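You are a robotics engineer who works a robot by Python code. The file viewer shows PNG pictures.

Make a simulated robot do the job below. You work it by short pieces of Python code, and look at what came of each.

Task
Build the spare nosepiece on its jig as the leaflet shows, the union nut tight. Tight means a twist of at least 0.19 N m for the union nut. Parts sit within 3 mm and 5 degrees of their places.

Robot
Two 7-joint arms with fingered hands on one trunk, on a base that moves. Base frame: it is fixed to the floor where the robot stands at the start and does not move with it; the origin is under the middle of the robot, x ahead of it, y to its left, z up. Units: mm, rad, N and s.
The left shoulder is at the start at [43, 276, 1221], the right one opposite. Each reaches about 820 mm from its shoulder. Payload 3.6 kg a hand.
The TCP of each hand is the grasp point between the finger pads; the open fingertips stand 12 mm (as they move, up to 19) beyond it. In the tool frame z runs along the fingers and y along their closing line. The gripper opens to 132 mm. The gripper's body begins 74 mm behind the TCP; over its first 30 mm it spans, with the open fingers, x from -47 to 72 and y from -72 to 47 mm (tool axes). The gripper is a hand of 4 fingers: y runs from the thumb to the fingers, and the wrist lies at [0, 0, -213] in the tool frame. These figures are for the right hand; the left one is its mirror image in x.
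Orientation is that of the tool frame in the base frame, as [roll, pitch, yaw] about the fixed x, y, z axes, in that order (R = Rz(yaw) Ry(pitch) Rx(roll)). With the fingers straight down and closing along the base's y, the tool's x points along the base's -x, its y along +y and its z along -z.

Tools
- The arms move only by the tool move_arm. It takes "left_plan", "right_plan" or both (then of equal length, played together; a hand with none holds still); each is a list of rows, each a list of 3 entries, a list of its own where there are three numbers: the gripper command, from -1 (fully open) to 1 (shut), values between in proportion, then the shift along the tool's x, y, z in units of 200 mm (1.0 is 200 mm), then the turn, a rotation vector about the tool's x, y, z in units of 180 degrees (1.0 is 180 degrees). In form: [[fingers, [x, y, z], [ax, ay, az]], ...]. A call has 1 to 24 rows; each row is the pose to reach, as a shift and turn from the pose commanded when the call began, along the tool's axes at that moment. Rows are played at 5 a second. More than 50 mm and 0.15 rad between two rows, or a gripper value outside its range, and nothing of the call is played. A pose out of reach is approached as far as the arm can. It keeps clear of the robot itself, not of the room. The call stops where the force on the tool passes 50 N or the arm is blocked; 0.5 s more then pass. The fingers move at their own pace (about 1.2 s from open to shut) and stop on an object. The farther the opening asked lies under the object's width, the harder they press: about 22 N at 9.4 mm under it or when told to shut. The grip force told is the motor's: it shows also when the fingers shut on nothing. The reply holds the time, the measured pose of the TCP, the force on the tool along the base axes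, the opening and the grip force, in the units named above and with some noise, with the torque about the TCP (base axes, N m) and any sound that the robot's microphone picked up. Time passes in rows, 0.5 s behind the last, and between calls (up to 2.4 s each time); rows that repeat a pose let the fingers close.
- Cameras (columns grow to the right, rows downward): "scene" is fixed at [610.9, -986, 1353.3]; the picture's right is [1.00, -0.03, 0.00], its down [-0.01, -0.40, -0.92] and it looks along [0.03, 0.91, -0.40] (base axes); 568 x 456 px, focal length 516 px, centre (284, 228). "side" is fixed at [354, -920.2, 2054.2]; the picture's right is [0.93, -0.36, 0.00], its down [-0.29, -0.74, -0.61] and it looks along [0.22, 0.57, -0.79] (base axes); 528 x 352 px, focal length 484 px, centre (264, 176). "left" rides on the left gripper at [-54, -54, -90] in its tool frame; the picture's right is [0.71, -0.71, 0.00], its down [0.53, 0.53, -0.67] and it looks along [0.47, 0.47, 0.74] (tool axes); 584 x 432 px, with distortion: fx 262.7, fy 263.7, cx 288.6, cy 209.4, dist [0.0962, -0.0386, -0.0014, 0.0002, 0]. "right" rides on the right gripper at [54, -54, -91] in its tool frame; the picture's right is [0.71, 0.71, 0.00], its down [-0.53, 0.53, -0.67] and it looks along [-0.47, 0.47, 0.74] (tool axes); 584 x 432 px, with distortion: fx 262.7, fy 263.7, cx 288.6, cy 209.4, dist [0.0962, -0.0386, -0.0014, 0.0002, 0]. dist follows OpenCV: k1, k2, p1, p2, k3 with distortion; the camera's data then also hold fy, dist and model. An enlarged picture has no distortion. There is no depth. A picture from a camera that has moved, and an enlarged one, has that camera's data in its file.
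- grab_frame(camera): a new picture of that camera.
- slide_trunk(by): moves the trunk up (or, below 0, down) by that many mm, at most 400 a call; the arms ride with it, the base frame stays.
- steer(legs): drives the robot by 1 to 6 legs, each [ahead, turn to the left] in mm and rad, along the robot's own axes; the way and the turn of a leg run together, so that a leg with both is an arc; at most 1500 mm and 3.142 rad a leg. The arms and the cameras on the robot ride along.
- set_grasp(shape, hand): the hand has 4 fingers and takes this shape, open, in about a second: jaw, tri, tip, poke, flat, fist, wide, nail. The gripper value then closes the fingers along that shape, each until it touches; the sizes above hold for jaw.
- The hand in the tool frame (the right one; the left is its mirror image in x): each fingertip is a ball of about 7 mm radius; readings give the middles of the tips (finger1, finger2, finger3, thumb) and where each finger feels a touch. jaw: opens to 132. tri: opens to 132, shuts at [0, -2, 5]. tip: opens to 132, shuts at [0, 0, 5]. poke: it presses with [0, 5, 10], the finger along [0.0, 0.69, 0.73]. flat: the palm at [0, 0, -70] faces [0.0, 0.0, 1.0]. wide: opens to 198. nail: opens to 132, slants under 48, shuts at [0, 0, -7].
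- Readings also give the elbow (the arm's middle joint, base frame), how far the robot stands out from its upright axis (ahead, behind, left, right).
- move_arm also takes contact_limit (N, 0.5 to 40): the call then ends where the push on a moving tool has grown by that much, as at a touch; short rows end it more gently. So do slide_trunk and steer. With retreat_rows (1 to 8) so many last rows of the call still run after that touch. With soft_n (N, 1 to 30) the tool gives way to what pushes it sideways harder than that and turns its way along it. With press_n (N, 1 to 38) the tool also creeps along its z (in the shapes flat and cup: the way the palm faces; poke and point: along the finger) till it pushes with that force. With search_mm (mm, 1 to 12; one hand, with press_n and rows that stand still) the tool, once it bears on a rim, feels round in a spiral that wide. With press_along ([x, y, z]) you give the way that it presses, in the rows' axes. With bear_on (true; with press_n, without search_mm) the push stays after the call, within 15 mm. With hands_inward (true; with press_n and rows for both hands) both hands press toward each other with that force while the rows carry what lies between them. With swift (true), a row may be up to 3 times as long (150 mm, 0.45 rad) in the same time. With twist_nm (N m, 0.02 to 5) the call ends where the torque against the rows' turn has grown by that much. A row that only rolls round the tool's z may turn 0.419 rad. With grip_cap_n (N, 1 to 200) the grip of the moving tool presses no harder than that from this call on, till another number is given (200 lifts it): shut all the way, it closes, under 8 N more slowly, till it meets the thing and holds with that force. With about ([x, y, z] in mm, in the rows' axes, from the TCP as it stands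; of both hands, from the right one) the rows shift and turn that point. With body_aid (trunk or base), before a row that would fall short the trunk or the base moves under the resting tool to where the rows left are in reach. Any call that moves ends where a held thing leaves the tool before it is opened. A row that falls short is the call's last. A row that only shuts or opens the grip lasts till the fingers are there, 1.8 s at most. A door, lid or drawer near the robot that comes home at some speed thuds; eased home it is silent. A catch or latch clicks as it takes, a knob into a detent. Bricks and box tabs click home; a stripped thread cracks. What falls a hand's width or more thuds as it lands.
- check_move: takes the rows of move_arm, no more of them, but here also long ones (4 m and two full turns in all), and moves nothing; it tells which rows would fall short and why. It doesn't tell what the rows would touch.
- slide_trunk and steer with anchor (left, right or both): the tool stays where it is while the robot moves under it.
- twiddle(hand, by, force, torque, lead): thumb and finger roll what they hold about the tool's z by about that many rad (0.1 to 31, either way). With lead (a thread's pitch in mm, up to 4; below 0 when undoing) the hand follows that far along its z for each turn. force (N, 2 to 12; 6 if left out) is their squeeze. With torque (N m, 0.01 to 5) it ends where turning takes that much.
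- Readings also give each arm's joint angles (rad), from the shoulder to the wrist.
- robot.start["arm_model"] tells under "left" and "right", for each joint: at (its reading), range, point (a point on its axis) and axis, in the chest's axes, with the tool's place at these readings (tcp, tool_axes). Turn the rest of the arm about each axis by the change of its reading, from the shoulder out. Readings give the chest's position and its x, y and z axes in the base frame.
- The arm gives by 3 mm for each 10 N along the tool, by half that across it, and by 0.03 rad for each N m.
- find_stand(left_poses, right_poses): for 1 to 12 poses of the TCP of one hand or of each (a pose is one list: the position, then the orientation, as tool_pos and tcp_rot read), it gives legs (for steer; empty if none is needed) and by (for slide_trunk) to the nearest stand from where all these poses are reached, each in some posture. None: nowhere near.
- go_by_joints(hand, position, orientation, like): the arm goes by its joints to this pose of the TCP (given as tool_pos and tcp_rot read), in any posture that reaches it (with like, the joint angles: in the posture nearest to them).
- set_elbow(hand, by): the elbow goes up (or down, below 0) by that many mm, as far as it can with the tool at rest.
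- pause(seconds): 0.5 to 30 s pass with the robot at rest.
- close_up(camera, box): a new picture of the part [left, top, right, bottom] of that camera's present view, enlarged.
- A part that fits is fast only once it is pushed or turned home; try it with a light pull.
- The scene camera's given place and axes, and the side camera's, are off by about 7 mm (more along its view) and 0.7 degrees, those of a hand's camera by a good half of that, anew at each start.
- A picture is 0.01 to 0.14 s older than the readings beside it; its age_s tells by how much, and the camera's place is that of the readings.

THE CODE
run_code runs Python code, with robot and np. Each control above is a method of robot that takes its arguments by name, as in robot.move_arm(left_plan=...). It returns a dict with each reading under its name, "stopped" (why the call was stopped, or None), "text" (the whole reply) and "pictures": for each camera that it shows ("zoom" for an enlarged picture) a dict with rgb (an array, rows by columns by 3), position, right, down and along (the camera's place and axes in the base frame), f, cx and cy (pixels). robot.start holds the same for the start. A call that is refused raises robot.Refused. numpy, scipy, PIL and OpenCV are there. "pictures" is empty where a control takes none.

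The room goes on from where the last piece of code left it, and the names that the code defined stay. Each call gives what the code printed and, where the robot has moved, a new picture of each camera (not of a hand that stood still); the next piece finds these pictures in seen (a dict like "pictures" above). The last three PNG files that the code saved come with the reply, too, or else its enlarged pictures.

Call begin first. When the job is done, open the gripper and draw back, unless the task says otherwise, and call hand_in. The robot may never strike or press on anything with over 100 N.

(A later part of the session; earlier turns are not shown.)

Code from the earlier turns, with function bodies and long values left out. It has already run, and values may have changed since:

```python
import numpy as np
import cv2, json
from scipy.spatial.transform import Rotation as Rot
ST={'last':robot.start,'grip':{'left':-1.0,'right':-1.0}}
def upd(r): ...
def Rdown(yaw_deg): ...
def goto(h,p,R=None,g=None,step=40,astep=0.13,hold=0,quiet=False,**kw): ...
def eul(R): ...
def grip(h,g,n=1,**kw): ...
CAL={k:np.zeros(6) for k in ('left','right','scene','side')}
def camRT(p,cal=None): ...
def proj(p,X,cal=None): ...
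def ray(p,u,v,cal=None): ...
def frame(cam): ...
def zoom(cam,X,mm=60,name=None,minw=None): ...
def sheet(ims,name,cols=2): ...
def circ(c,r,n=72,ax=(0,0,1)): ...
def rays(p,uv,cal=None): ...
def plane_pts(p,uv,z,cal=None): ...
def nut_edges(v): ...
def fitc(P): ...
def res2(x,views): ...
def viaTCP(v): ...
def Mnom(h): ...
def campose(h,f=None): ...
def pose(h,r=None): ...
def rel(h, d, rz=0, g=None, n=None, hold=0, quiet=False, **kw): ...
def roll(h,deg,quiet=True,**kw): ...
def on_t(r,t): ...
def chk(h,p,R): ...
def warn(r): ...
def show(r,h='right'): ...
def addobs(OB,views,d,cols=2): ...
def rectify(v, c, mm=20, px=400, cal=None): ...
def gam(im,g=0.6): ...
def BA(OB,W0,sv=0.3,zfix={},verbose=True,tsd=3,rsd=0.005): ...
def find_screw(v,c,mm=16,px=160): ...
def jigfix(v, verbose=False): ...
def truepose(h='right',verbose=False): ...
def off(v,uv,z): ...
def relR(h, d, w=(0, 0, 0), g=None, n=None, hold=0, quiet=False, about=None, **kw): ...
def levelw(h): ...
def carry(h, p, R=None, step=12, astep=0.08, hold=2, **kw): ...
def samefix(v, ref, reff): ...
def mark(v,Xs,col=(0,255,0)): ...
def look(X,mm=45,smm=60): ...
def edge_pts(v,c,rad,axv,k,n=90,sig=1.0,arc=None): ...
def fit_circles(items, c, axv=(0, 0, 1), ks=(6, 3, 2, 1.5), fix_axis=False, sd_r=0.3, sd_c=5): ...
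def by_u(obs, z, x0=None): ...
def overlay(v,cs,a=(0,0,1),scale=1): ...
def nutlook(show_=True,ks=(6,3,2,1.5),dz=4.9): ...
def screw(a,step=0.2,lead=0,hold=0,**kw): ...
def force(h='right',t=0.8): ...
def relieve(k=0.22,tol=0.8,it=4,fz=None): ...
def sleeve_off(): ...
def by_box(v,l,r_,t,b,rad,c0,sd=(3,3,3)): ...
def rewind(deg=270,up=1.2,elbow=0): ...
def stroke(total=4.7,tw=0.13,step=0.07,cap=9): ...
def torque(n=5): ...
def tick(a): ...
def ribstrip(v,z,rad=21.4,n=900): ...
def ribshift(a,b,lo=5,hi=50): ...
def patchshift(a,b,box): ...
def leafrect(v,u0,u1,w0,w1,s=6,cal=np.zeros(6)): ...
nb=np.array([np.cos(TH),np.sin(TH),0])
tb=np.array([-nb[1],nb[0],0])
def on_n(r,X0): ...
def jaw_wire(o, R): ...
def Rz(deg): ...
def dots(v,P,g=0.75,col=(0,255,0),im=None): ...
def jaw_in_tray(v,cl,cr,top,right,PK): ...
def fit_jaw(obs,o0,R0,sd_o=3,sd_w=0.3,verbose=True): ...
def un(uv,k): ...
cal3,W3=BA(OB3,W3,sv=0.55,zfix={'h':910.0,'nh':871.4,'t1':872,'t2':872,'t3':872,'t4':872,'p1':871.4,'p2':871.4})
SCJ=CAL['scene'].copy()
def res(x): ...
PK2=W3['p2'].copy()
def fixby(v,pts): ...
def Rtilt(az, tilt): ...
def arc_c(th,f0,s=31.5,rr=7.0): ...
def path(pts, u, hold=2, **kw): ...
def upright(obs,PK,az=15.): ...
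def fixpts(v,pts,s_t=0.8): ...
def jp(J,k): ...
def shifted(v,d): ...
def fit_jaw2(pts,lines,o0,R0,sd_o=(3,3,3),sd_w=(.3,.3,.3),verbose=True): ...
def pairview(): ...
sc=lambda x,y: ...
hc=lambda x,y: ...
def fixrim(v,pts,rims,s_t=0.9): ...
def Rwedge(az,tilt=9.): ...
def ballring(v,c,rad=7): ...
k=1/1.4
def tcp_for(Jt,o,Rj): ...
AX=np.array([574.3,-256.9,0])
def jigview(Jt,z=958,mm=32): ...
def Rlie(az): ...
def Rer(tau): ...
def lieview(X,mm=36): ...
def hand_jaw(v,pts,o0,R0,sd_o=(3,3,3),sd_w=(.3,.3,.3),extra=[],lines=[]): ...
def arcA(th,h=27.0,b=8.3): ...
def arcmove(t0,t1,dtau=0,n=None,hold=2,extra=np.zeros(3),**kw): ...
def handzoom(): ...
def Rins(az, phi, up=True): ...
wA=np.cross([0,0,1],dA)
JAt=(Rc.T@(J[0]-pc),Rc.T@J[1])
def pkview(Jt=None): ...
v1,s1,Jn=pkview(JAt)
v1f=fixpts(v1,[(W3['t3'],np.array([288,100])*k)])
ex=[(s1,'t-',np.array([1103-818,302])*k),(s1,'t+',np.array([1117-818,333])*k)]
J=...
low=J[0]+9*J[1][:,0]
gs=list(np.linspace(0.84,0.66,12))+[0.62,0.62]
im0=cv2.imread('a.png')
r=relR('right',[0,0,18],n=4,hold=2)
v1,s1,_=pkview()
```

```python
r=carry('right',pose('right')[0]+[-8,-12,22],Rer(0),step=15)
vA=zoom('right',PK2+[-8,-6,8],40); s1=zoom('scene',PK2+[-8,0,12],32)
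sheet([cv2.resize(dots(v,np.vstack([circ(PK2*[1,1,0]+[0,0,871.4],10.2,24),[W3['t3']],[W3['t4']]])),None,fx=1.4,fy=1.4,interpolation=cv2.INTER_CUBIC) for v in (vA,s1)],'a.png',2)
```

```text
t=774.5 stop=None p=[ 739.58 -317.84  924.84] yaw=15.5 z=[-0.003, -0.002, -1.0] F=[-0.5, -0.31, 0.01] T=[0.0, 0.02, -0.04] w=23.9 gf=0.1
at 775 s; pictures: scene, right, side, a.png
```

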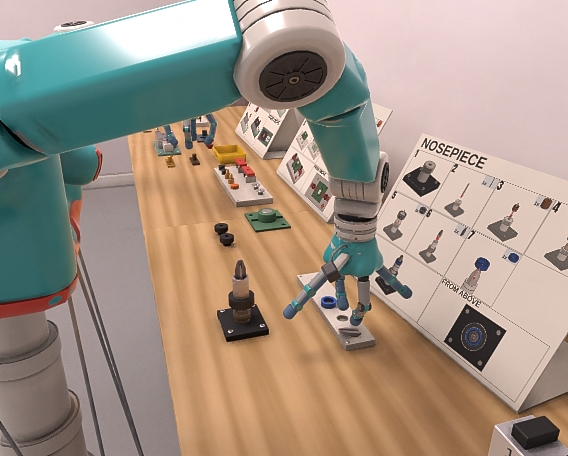

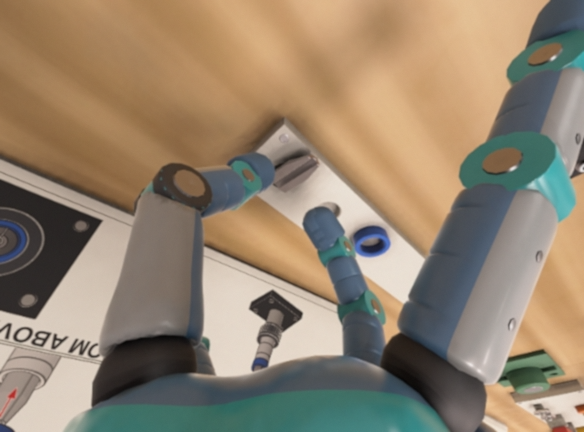

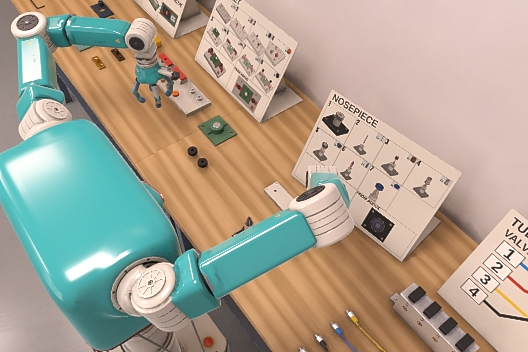

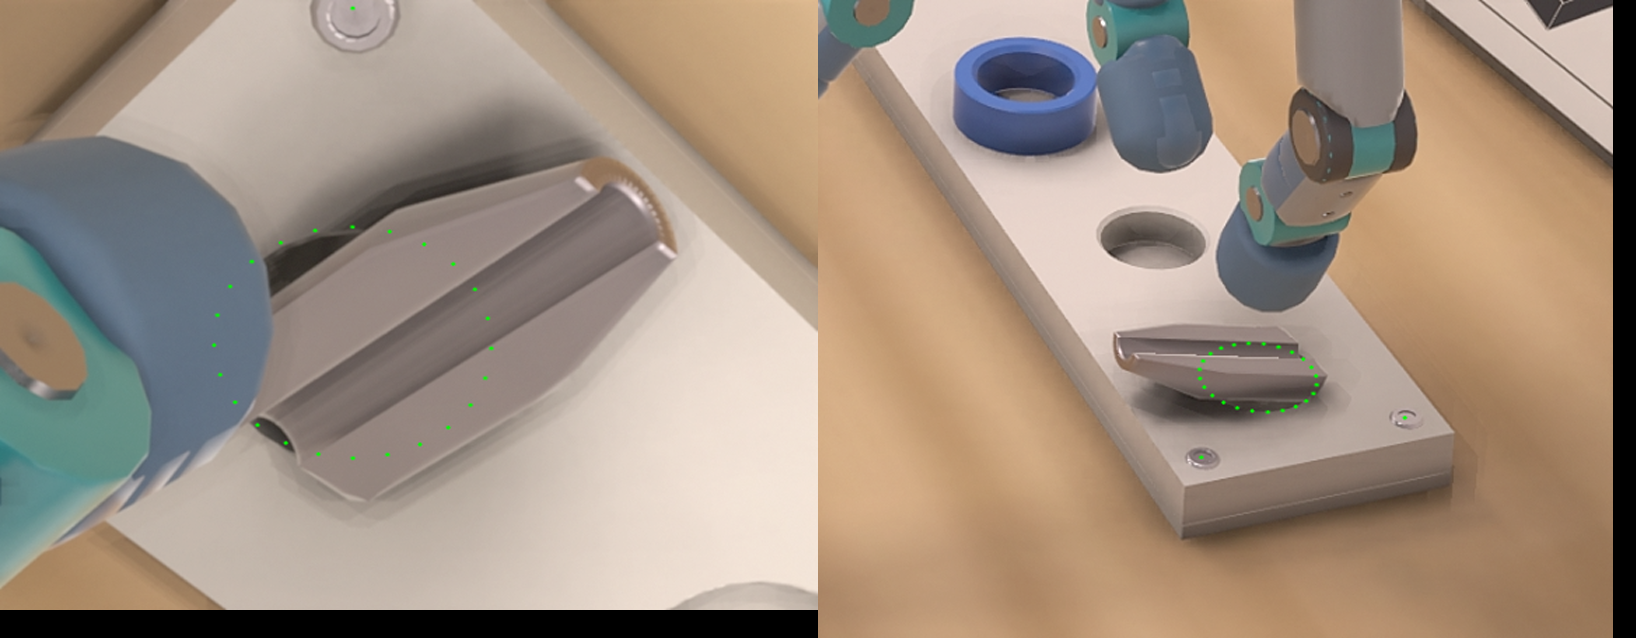

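```python
vAf=fixpts(vA,[(W3['t3'],np.array([355,12])*k)])
ex=[(s1,'t-',np.array([1114-818,333])*k),(s1,'t+',np.array([1131-818,363])*k),(s1,'b+',np.array([1327-818,376])*k),(s1,'b-',np.array([1283-818,327])*k),(s1,'s+',np.array([1210-818,372])*k)]
J=hand_jaw(vAf,{'t+':(578,177),'t-':(677,259),'s-':(577,378),'b-':(370,501),'s+':(412,248)},J[0]-[0,0,4],J[1],sd_o=(3,3,3),sd_w=(.1,.1,.1),extra=ex)
low=J[0]+9*J[1][:,0]; print('foot lower edge n,t,z',(low-PK2)@nb,(low-PK2)@tb,low[2],'az',np.degrees(np.arctan2(J[1][1,2],J[1][0,2]))%360,'roll',np.degrees(J[1][2,1]))
JA=J
sheet([cv2.resize(dots(v,jaw_wire(*JA)),None,fx=1.4,fy=1.4) for v in (vAf,s1)],'a.png',2)
```

```text
shift [ 0.02 -0.24 -0.1 ] res [-0.02 -0.03]
foot [ 760.7 -300.2  875.4] incl 12.8 | pinch centre in jaw (back,side,h) [-36.5  15.1  34.2] closing line in jaw [-0.08 -1.    0.01]
foot lower edge n,t,z 6.312365653696816 -0.8963064503473951 866.6242777522153 az 195.05845838705469 roll 4.903627672888611
at 775 s; pictures: a.png
```

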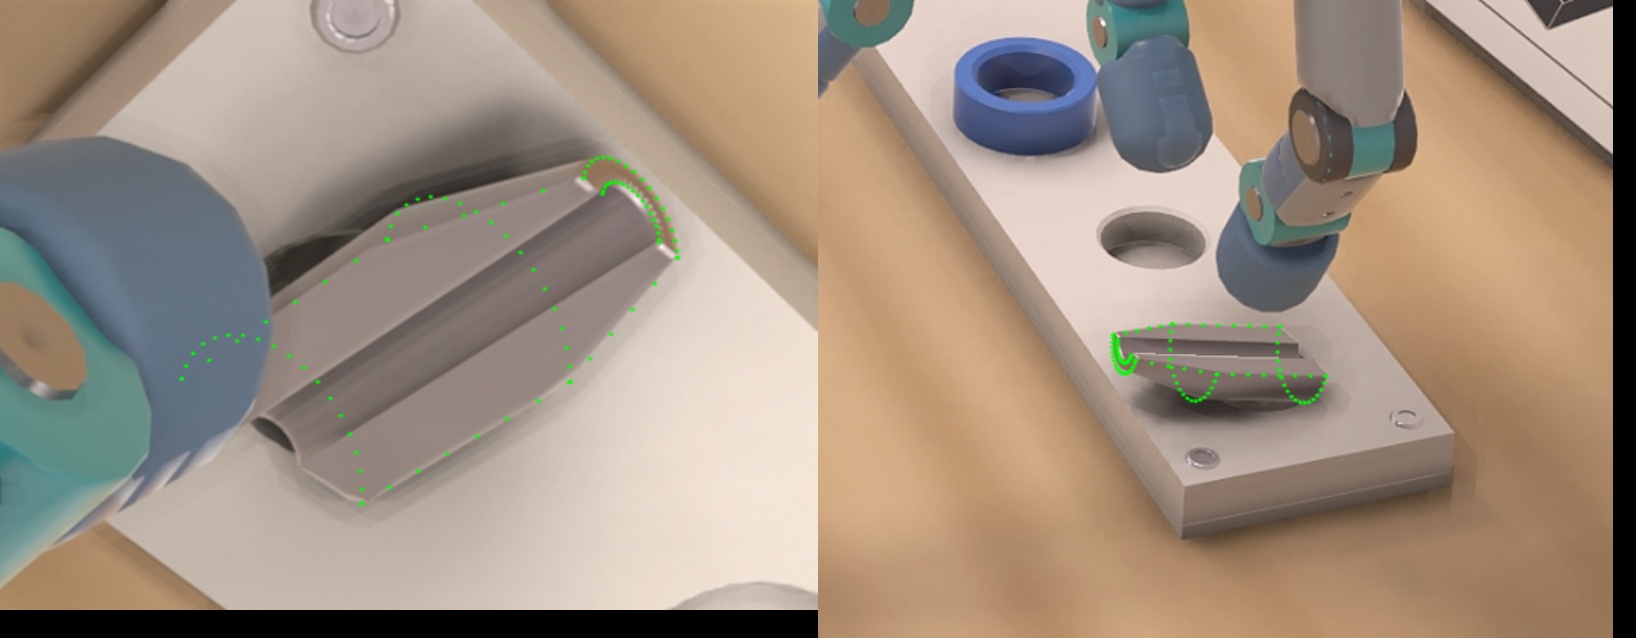

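```python
r=grip('right',0.97,5,grip_cap_n=2); print(r['right_grip_width'],r['right_fingertips'])
R10=Rer(9)
c=PK2*[1,1,0]+19.5*nb-0.2*tb+[0,0,881.5]
r=carry('right',c-5*R10[:,2]+[0,0,14],R10,step=15); print(r['right_fingertips'])
r=relR('right',[0,0,-13],n=5,hold=3,contact_limit=1.5); print(r.get('right_touch'))
vA=zoom('right',PK2+[0,0,8],40); s1=zoom('scene',PK2+[-2,0,12],32)
sheet([cv2.resize(dots(v,np.vstack([[W3['t3']],[W3['t4']]])),None,fx=1.4,fy=1.4,interpolation=cv2.INTER_CUBIC) for v in (vA,s1)],'a.png',2)
```

```text
0.0 [[90.6, -0.1, -5.1], [-0.5, 5.7, 5.7], [-92.8, 0.5, -6.4], [-0.4, -4.3, 4.8]]
t=778.2 stop=None p=[ 771.72 -296.29  901.06] yaw=15.2 z=[0.15, 0.048, -0.988] F=[0.27, 0.28, -0.11] T=[0.01, 0.02, 0.0] w=0.0 gf=2.0
[[89.7, -0.7, -4.5], [-0.5, 5.7, 5.7], [-92.8, 0.5, -6.4], [-0.4, -4.3, 4.8]]
t=780.0 stop=None p=[ 772.37 -295.97  888.34] yaw=15.1 z=[0.15, 0.044, -0.988] F=[-0.1, 0.01, 0.23] T=[-0.01, -0.01, 0.03] w=0.0 gf=2.0
None
at 780 s; pictures: scene, right, side, a.png
```

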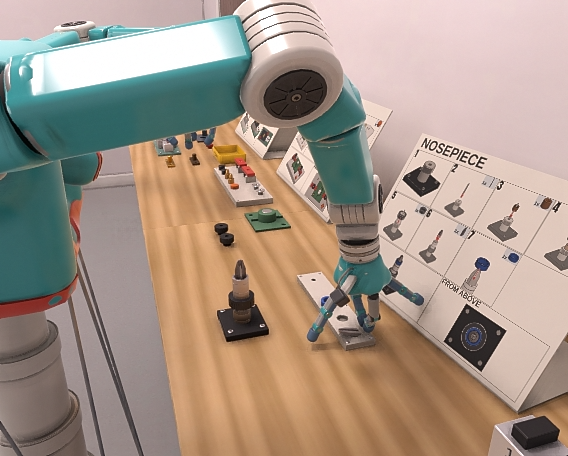

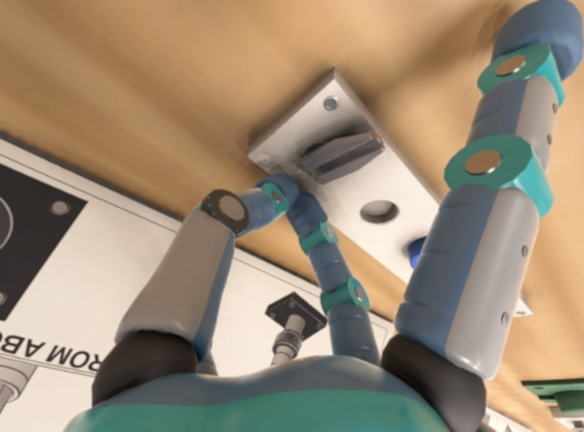

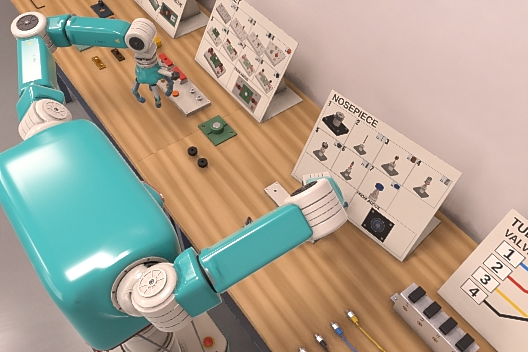

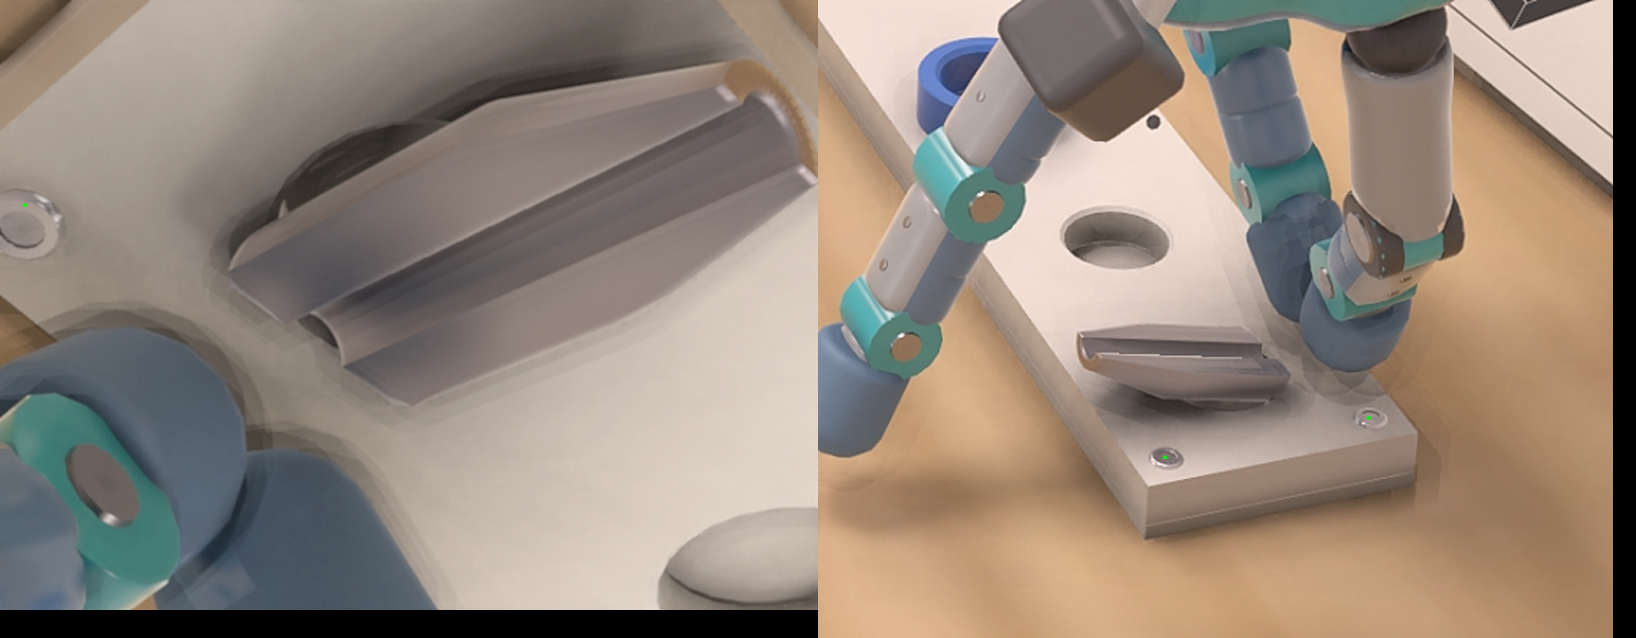

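```python
for i in range(4):
    r=relR('right',[0,0,-1.0],n=1,hold=3,contact_limit=1.2); print(r.get('right_touch'))
    if r['stopped'] or r['right_mean force'][2]>0.6: break
r=relR('right',[0,0,0.6],n=1,hold=1)
r=relR('right',-4*nb,n=3,hold=2,contact_limit=2)
ims=[]
def sc1():
    s=zoom('scene',PK2+[-2,0,12],32); return cv2.resize(gam(s['rgb'],.8)[170:340,140:440],None,fx=2.6,fy=2.6,interpolation=cv2.INTER_CUBIC)
ims.append(sc1())
for i in range(3):
    r=relR('right',-1.2*nb,n=2,hold=2,contact_limit=2); print(r.get('right_touch')); ims.append(sc1())
sheet(ims,'a.png',2)
```

```text
t=781.0 stop=None p=[ 772.12 -295.86  886.4 ] yaw=15.2 z=[0.151, 0.046, -0.987] F=[0.05, -0.24, -0.01] T=[0.01, -0.02, 0.05] w=0.0 gf=2.9
None
t=782.0 stop=None p=[ 771.77 -297.27  885.2 ] yaw=15.2 z=[0.151, 0.048, -0.987] F=[0.06, -0.01, -0.07] T=[-0.02, -0.01, 0.0] w=0.0 gf=1.8
None
t=783.1 stop=stopped in row 3 (right hand): the force on the tool changed by as much as was asked; the commanded pose now lies on the row's line, as far along as the tool got p=[ 772.35 -296.77  885.  ] yaw=15.2 z=[0.151, 0.047, -0.988] F=[-0.21, 0.51, 0.45] T=[0.01, -0.01, -0.01] w=0.0 gf=2.2
None
t=783.6 stop=None p=[ 772.35 -296.77  885.  ] yaw=15.2 z=[0.15, 0.047, -0.988] F=[-0.2, 0.0, 0.7] T=[-0.01, 0.01, 0.01] w=0.0 gf=1.8
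t=784.8 stop=None p=[ 767.51 -297.81  884.87] yaw=15.1 z=[0.151, 0.047, -0.987] F=[-0.33, 0.06, 0.23] T=[0.0, 0.03, -0.02] w=0.0 gf=2.0
t=785.8 stop=None p=[ 766.18 -298.58  885.72] yaw=15.2 z=[0.151, 0.046, -0.987] F=[0.11, 0.27, 0.16] T=[0.03, 0.03, -0.01] w=0.0 gf=1.6
None
t=786.8 stop=None p=[ 765.8  -300.33  885.02] yaw=15.2 z=[0.151, 0.045, -0.988] F=[-0.08, -0.07, -0.02] T=[0.0, 0.02, 0.0] w=0.0 gf=2.3
None
t=787.8 stop=None p=[ 764.36 -299.12  886.57] yaw=15.1 z=[0.15, 0.046, -0.988] F=[-0.11, -0.11, 0.22] T=[-0.02, -0.03, -0.01] w=0.0 gf=2.1
None
at 788 s; pictures: scene, right, side, a.png
```

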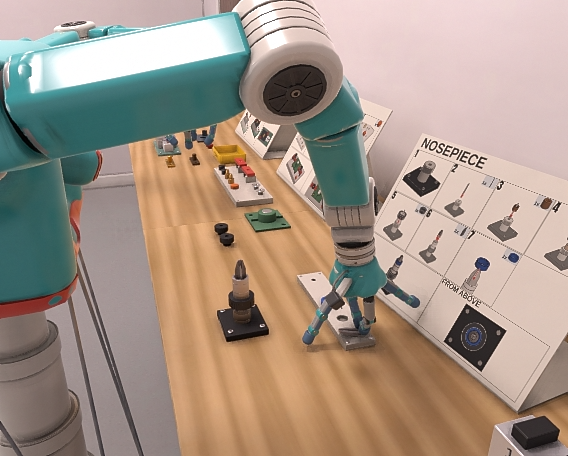

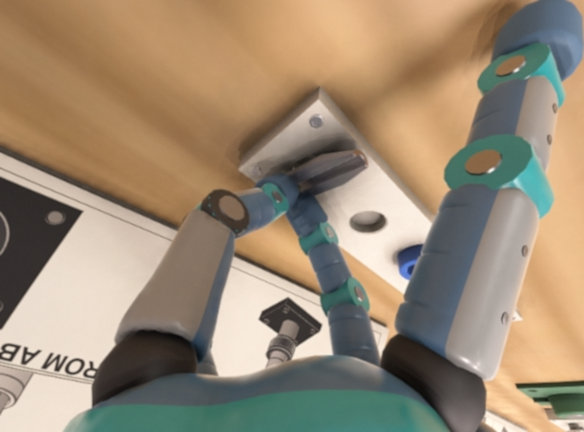

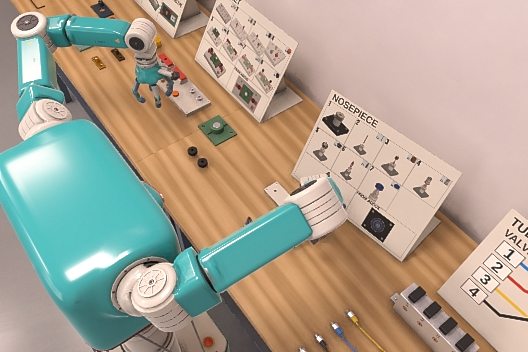

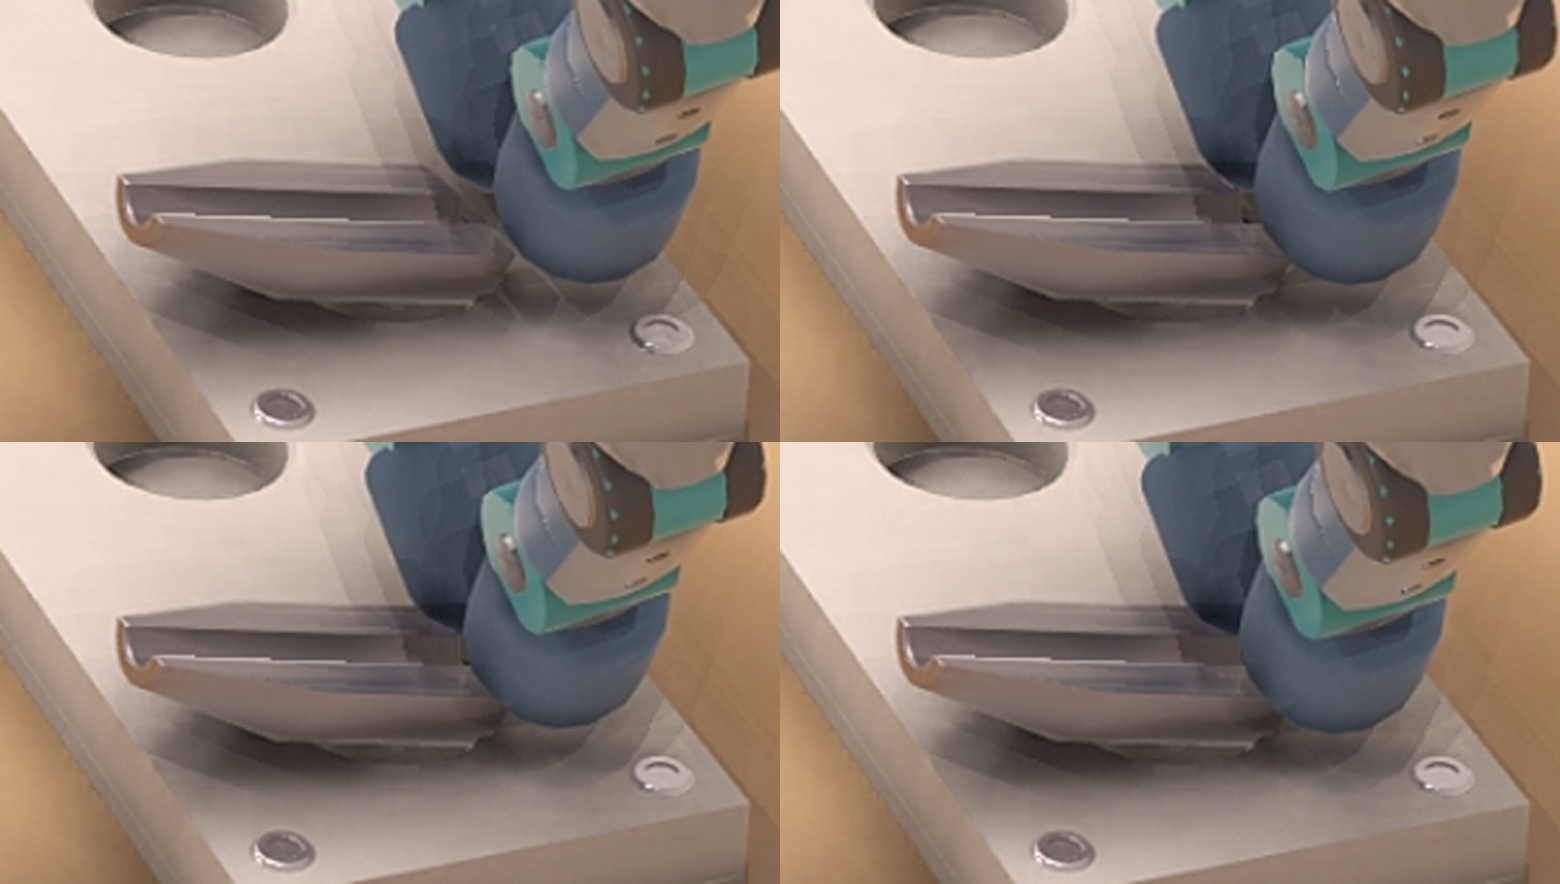

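```python
r=relR('right',[0,0,-0.9],n=1,hold=2); print(r.get('right_touch'))
ims=[]
for i in range(4):
    r=relR('right',-1.1*nb,n=2,hold=2,contact_limit=2.5); print(r.get('right_touch')); ims.append(sc1())
sheet(ims,'a.png',2)
```

```text
t=788.5 stop=None p=[ 763.98 -298.59  886.21] yaw=15.2 z=[0.151, 0.046, -0.987] F=[0.42, -0.22, 1.6] T=[0.04, -0.03, 0.02] w=0.0 gf=1.7
None
t=789.5 stop=None p=[ 763.96 -298.69  886.2 ] yaw=15.2 z=[0.151, 0.046, -0.988] F=[0.44, 0.23, 1.51] T=[-0.01, -0.03, -0.01] w=0.0 gf=1.2
None
t=790.5 stop=None p=[ 762.86 -298.66  885.89] yaw=15.2 z=[0.152, 0.047, -0.987] F=[0.7, 0.02, 2.7] T=[0.04, -0.01, 0.01] w=0.0 gf=2.3
None
t=791.5 stop=None p=[ 760.8  -300.1   883.69] yaw=15.1 z=[0.151, 0.046, -0.987] F=[-0.27, 0.24, 0.34] T=[0.02, -0.01, 0.02] w=0.0 gf=1.7
None
t=792.5 stop=None p=[ 759.59 -299.78  884.5 ] yaw=15.3 z=[0.153, 0.048, -0.987] F=[0.11, 0.21, 2.02] T=[0.0, -0.02, 0.0] w=0.0 gf=2.5
None
at 793 s; pictures: scene, right, side, a.png
```

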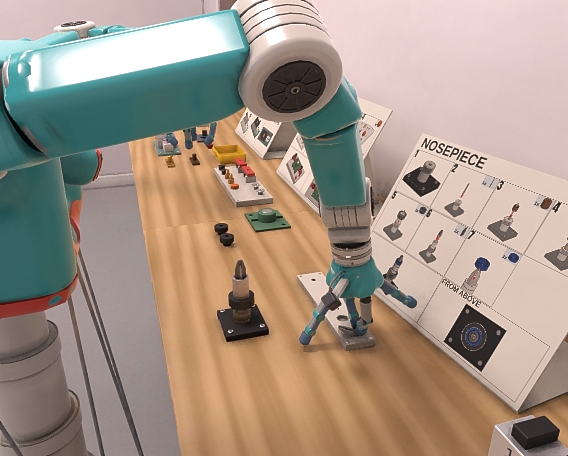

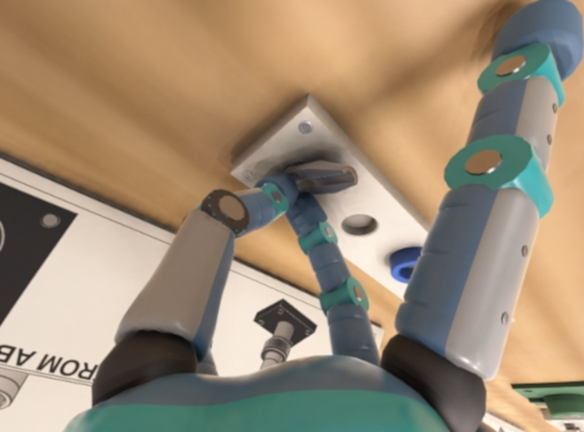

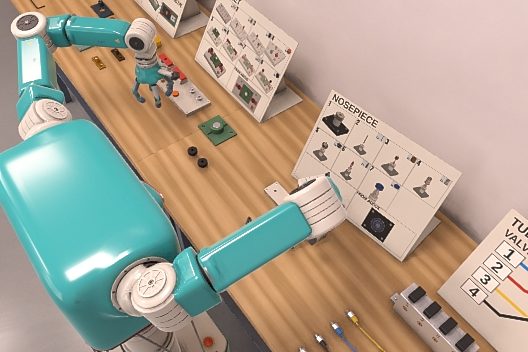

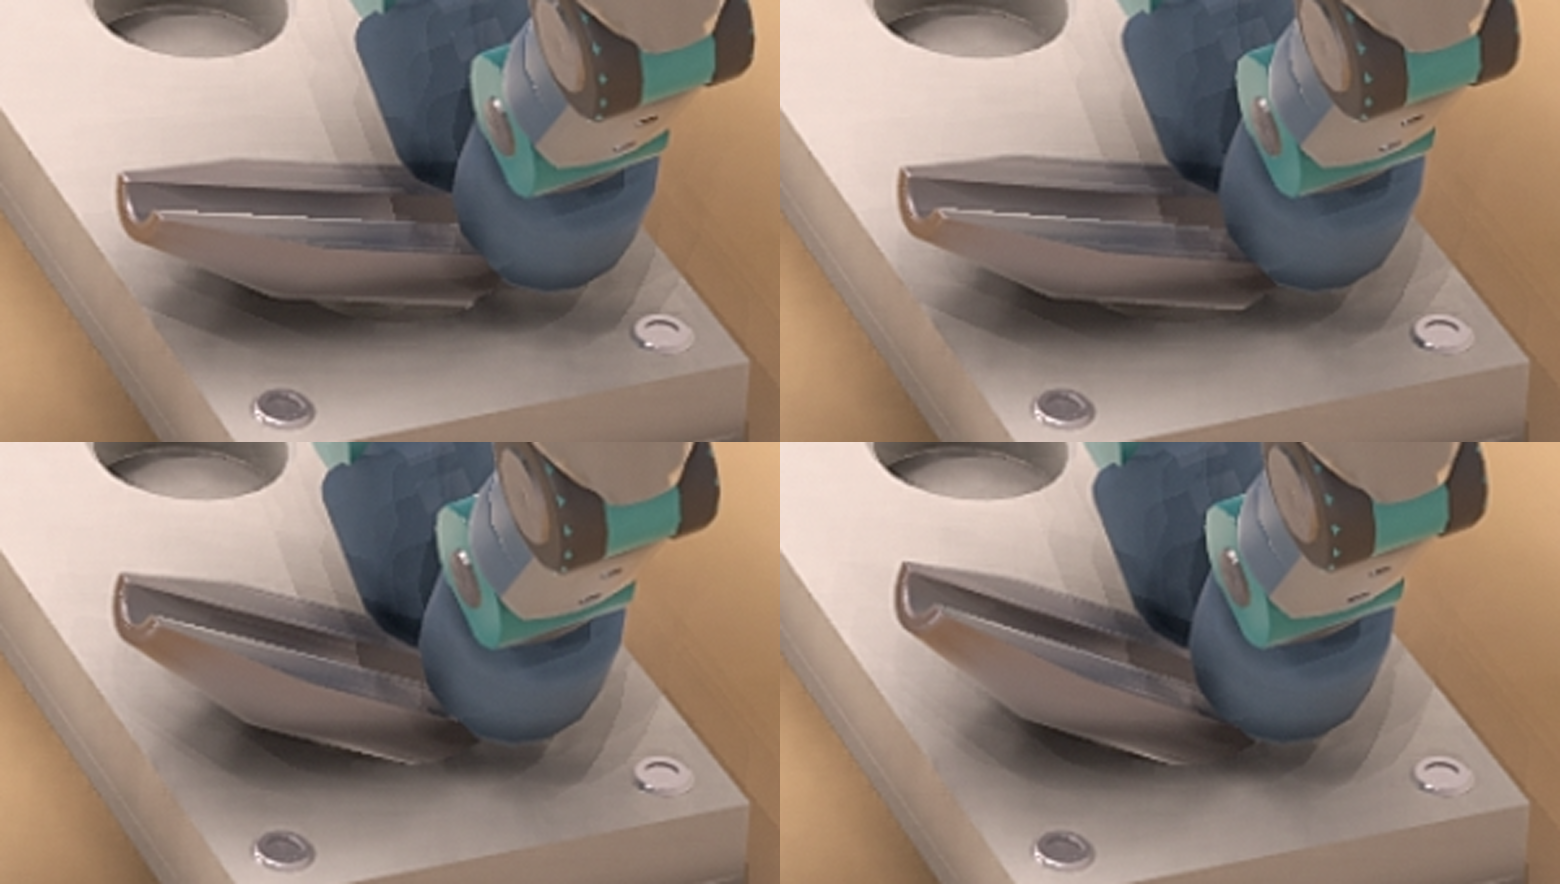

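```python
r=relR('right',[0,0,3],n=6,hold=1); ims=[sc1()]
r=relR('right',2*nb+[0,0,22],n=5,hold=3); ims.append(sc1())
vA=zoom('right',PK2+[-6,0,10],40); s1=zoom('scene',PK2+[-8,0,12],32)
sheet([cv2.resize(dots(v,np.vstack([[W3['t3']],[W3['t4']]])),None,fx=1.4,fy=1.4,interpolation=cv2.INTER_CUBIC) for v in (vA,s1)],'a.png',2)
```

```text
t=794.0 stop=None p=[ 760.61 -299.37  888.04] yaw=15.1 z=[0.15, 0.047, -0.988] F=[0.1, 0.3, -0.5] T=[0.01, 0.03, 0.0] w=0.0 gf=2.4
t=795.7 stop=None p=[ 761.88 -299.12  909.61] yaw=15.2 z=[0.15, 0.047, -0.988] F=[0.06, 0.08, 0.12] T=[-0.02, 0.03, -0.01] w=0.0 gf=1.9
at 796 s; pictures: scene, right, side, a.png
```

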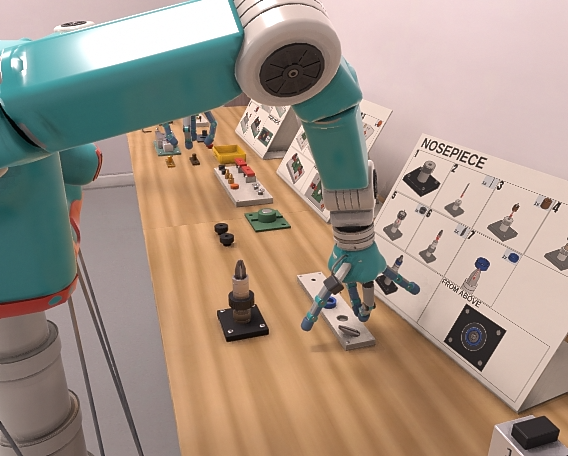

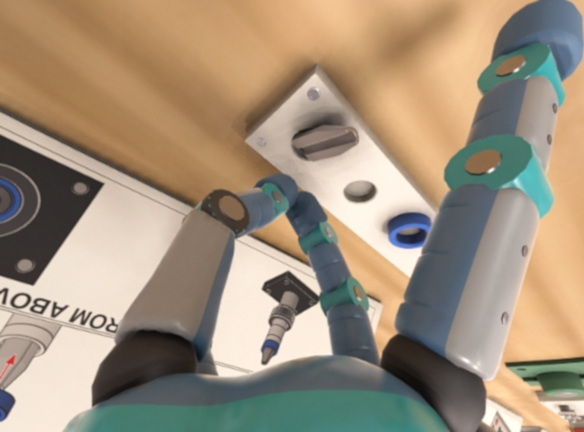

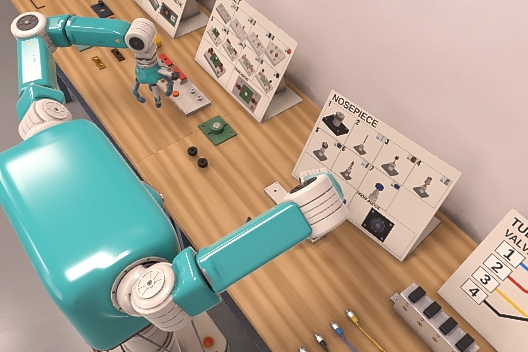

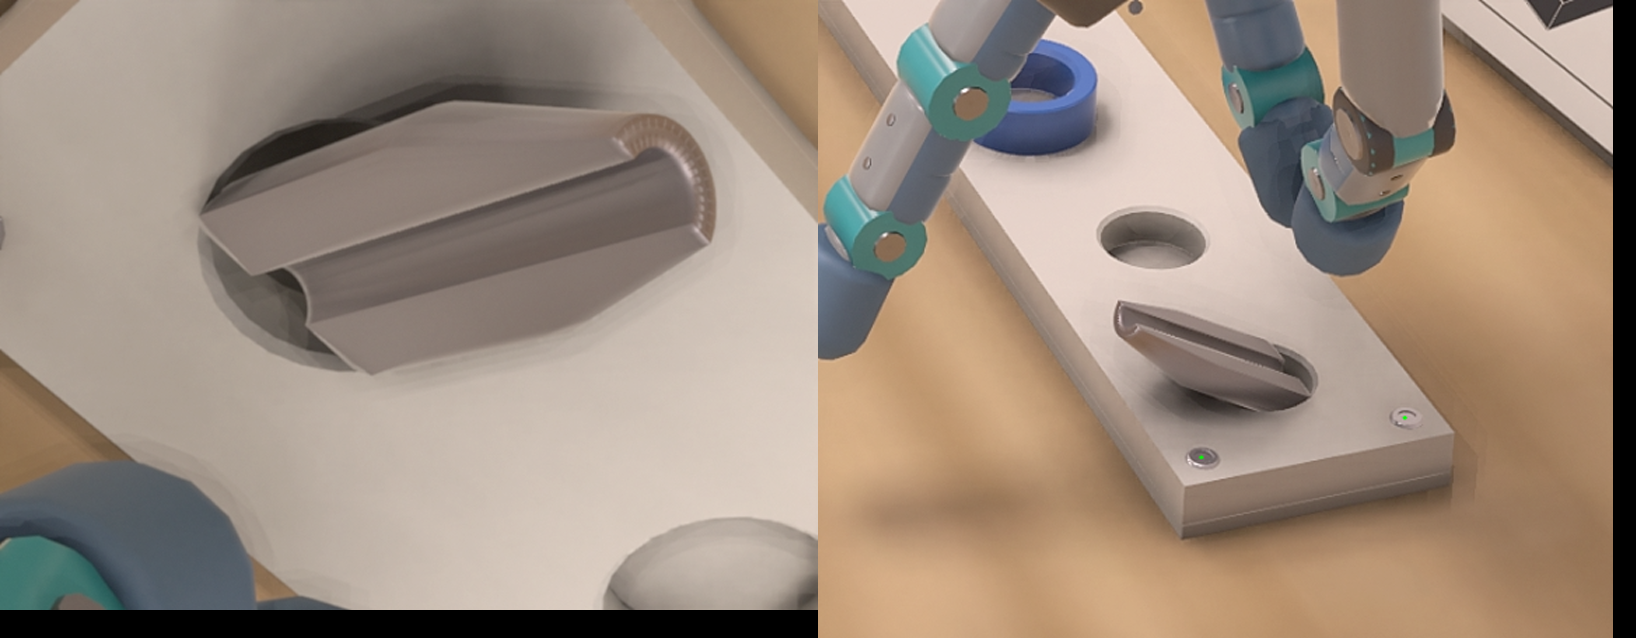

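```python
vAf=fixrim(vA,[],[(PK2*[1,1,0]+[0,0,871.4],10.2,(197*k,None,117*k,372*k))])
ex=[(s1,'t-',np.array([1118-818,301])*k),(s1,'t+',np.array([1134-818,333])*k),(s1,'b+',np.array([1311-818,394])*k),(s1,'s-',np.array([1171-818,308])*k)]
J=hand_jaw(vAf,{'t+':(612,133),'t-':(712,243),'s-':(565,322),'b-':(375,375),'b+':(200,217)},JA[0]-[2,0,1],Rot.from_rotvec(-wA*np.radians(14)).as_matrix()@JA[1],sd_o=(3,3,3),sd_w=(.2,.2,.2),extra=ex)
low=J[0]+9*J[1][:,0]; print('foot lower edge n,t,z',(low-PK2)@nb,(low-PK2)@tb,low[2],'az',np.degrees(np.arctan2(J[1][1,2],J[1][0,2]))%360,'roll',np.degrees(J[1][2,1]))
JA=J
for h in (17,18,19,20,21): print(h,JA[0]+JA[1]@[2,0,h])
sheet([cv2.resize(dots(v,jaw_wire(*JA)),None,fx=1.4,fy=1.4) for v in (vAf,s1)],'a.png',2)
```

```text
shift [ 0.48  0.12 -0.97] res [-0.04  1.42 -1.68]
foot [ 757.7 -300.7  872.5] incl 28.6 | pinch centre in jaw (back,side,h) [-30.1  -0.1   9.9] closing line in jaw [-0.01 -1.    0.01]
foot lower edge n,t,z 1.006738047397558 0.04621987847889022 864.5770110635615 az 194.72633903159567 roll 0.6693326839252358
17 [ 742.36 -304.79  878.85]
18 [ 741.51 -305.01  879.33]
19 [ 740.66 -305.23  879.81]
20 [ 739.81 -305.46  880.29]
21 [ 738.96 -305.68  880.77]
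at 796 s; pictures: a.png
```

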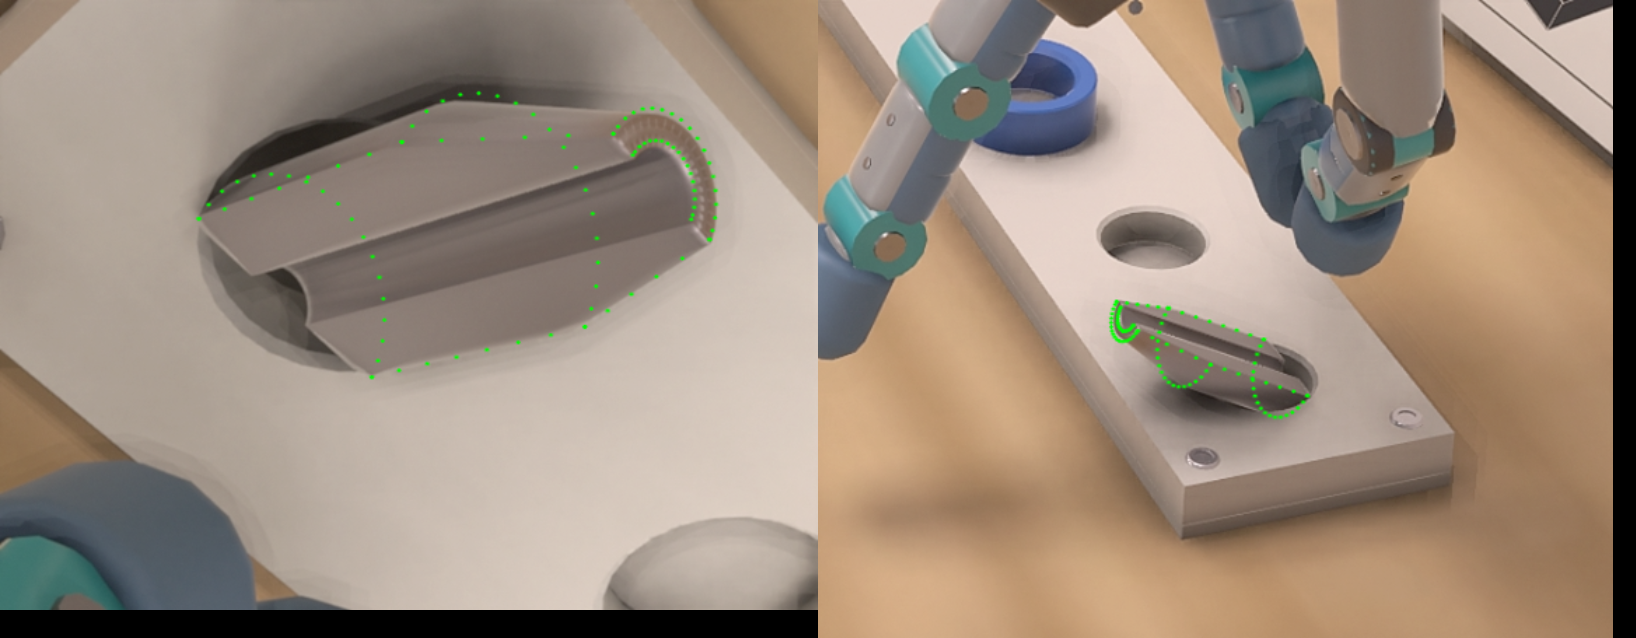

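```python
r=grip('right',0.62,3)
r=carry('right',[720,-300,1010],Rdown(30),step=25,astep=0.12)
r=carry('right',[600,-262,1060],Rdown(105.25),step=25,astep=0.12)
def chk(h,ps):
    p0,R0=pose(h); rows=[]
    for p,R in ps: rows.append([0.6,(R0.T@(np.array(p)-p0)/200).tolist(),(Rot.from_matrix(R0.T@R).as_rotvec()/np.pi).tolist()])
    return robot.check_move(**{h+'_plan':rows})
for phi in (45,50,54):
    R=Rins(105.25,phi); c=chk('right',[(AX+[0,0,1040],Rins(105.25,25)),(AX+[0,0,1010]-5*R[:,2],R),(AX+[0,0,962]-5*R[:,2],R)]); print(phi,c['text'][:600])
print(r['right_joint angles'],r['chest position'])
```

```text
t=799.0 stop=None p=[ 719.13 -301.4  1009.79] yaw=30.1 z=[-0.005, 0.004, -1.0] F=[-0.31, 0.25, -0.2] T=[0.03, -0.02, -0.01] w=24.0 gf=0.1
t=802.9 stop=None p=[ 600.32 -259.12 1059.2 ] yaw=104.9 z=[0.005, -0.004, -1.0] F=[0.16, -0.27, -0.04] T=[0.0, 0.01, 0.04] w=24.0 gf=0.1
45 every row is in reach
right fingertips at the last pose, as now bent (base frame): [[590.0, -313.0, 1035.0], [557.0, -264.0, 961.0], [554.0, -182.0, 905.0], [593.0, -253.0, 962.0]]
50 every row is in reach
right fingertips at the last pose, as now bent (base frame): [[588.0, -307.0, 1039.0], [557.0, -264.0, 961.0], [555.0, -188.0, 898.0], [593.0, -253.0, 962.0]]
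54 every row is in reach
right fingertips at the last pose, as now bent (base frame): [[587.0, -302.0, 1043.0], [557.0, -264.0, 961.0], [557.0, -192.0, 893.0], [593.0, -253.0, 962.0]]
[2.065, 0.777, -1.857, 1.977, -1.145, 1.073, 1.401] [212.0, -265.4, 1215.5]
at 803 s; pictures: scene, right, side
```

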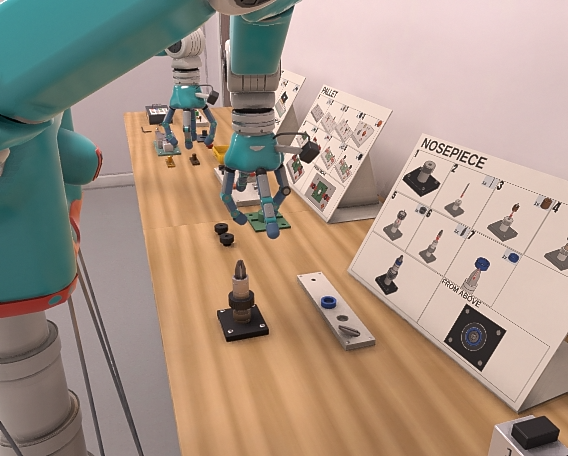

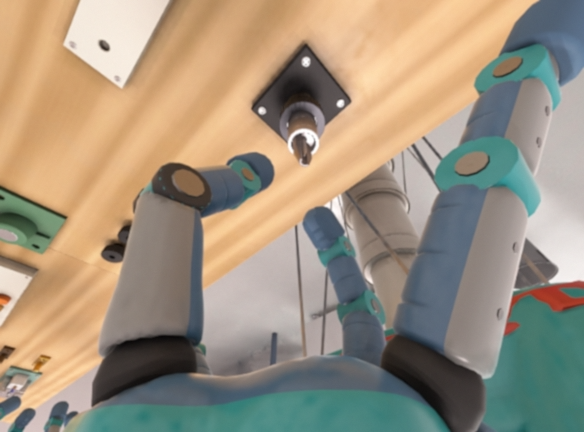

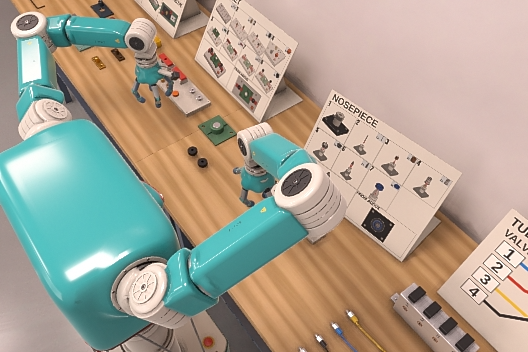

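```python
R=Rins(105.25,51)
r=carry('right',AX+[0,0,1040]-5*R[:,2],R,step=20,astep=0.09); print(r['right_joint angles'],r['right_elbow'],r['chest position'])
r=carry('right',AX+[0,0,1005]-5*R[:,2],R,step=12,astep=0.09); print(r['right_joint angles'],r['right_elbow'],r['chest position'])
CAL['scene']=SCJ
vA=zoom('right',AX+[0,0,965],45); s1=zoom('scene',AX+[0,0,975],40)
sheet([cv2.resize(dots(v,np.vstack([circ(AX+[0,0,952.7],12.9,30),circ(AX+[0,0,980.7],4.6,16)])),None,fx=1.4,fy=1.4,interpolation=cv2.INTER_CUBIC) for v in (vA,s1)],'a.png',2)
```

```text
t=806.8 stop=None p=[ 573.61 -255.08 1043.1 ] yaw=105.4 z=[0.204, -0.748, -0.632] F=[0.34, 0.28, -0.07] T=[0.01, -0.03, 0.01] w=24.0 gf=0.1
[2.019, 0.143, -1.878, 1.529, -1.107, 1.833, 1.546] [561.4, -336.7, 1335.6] [213.5, -264.4, 1214.4]
t=808.3 stop=None p=[ 573.08 -252.11 1010.24] yaw=105.4 z=[0.21, -0.747, -0.631] F=[-0.14, -0.87, 0.06] T=[-0.04, -0.01, -0.05] w=24.0 gf=0.1
[1.944, 0.096, -1.897, 1.489, -1.161, 1.813, 1.574] [563.3, -330.4, 1310.1] [212.8, -264.4, 1215.8]
at 808 s; pictures: scene, right, side, a.png
```

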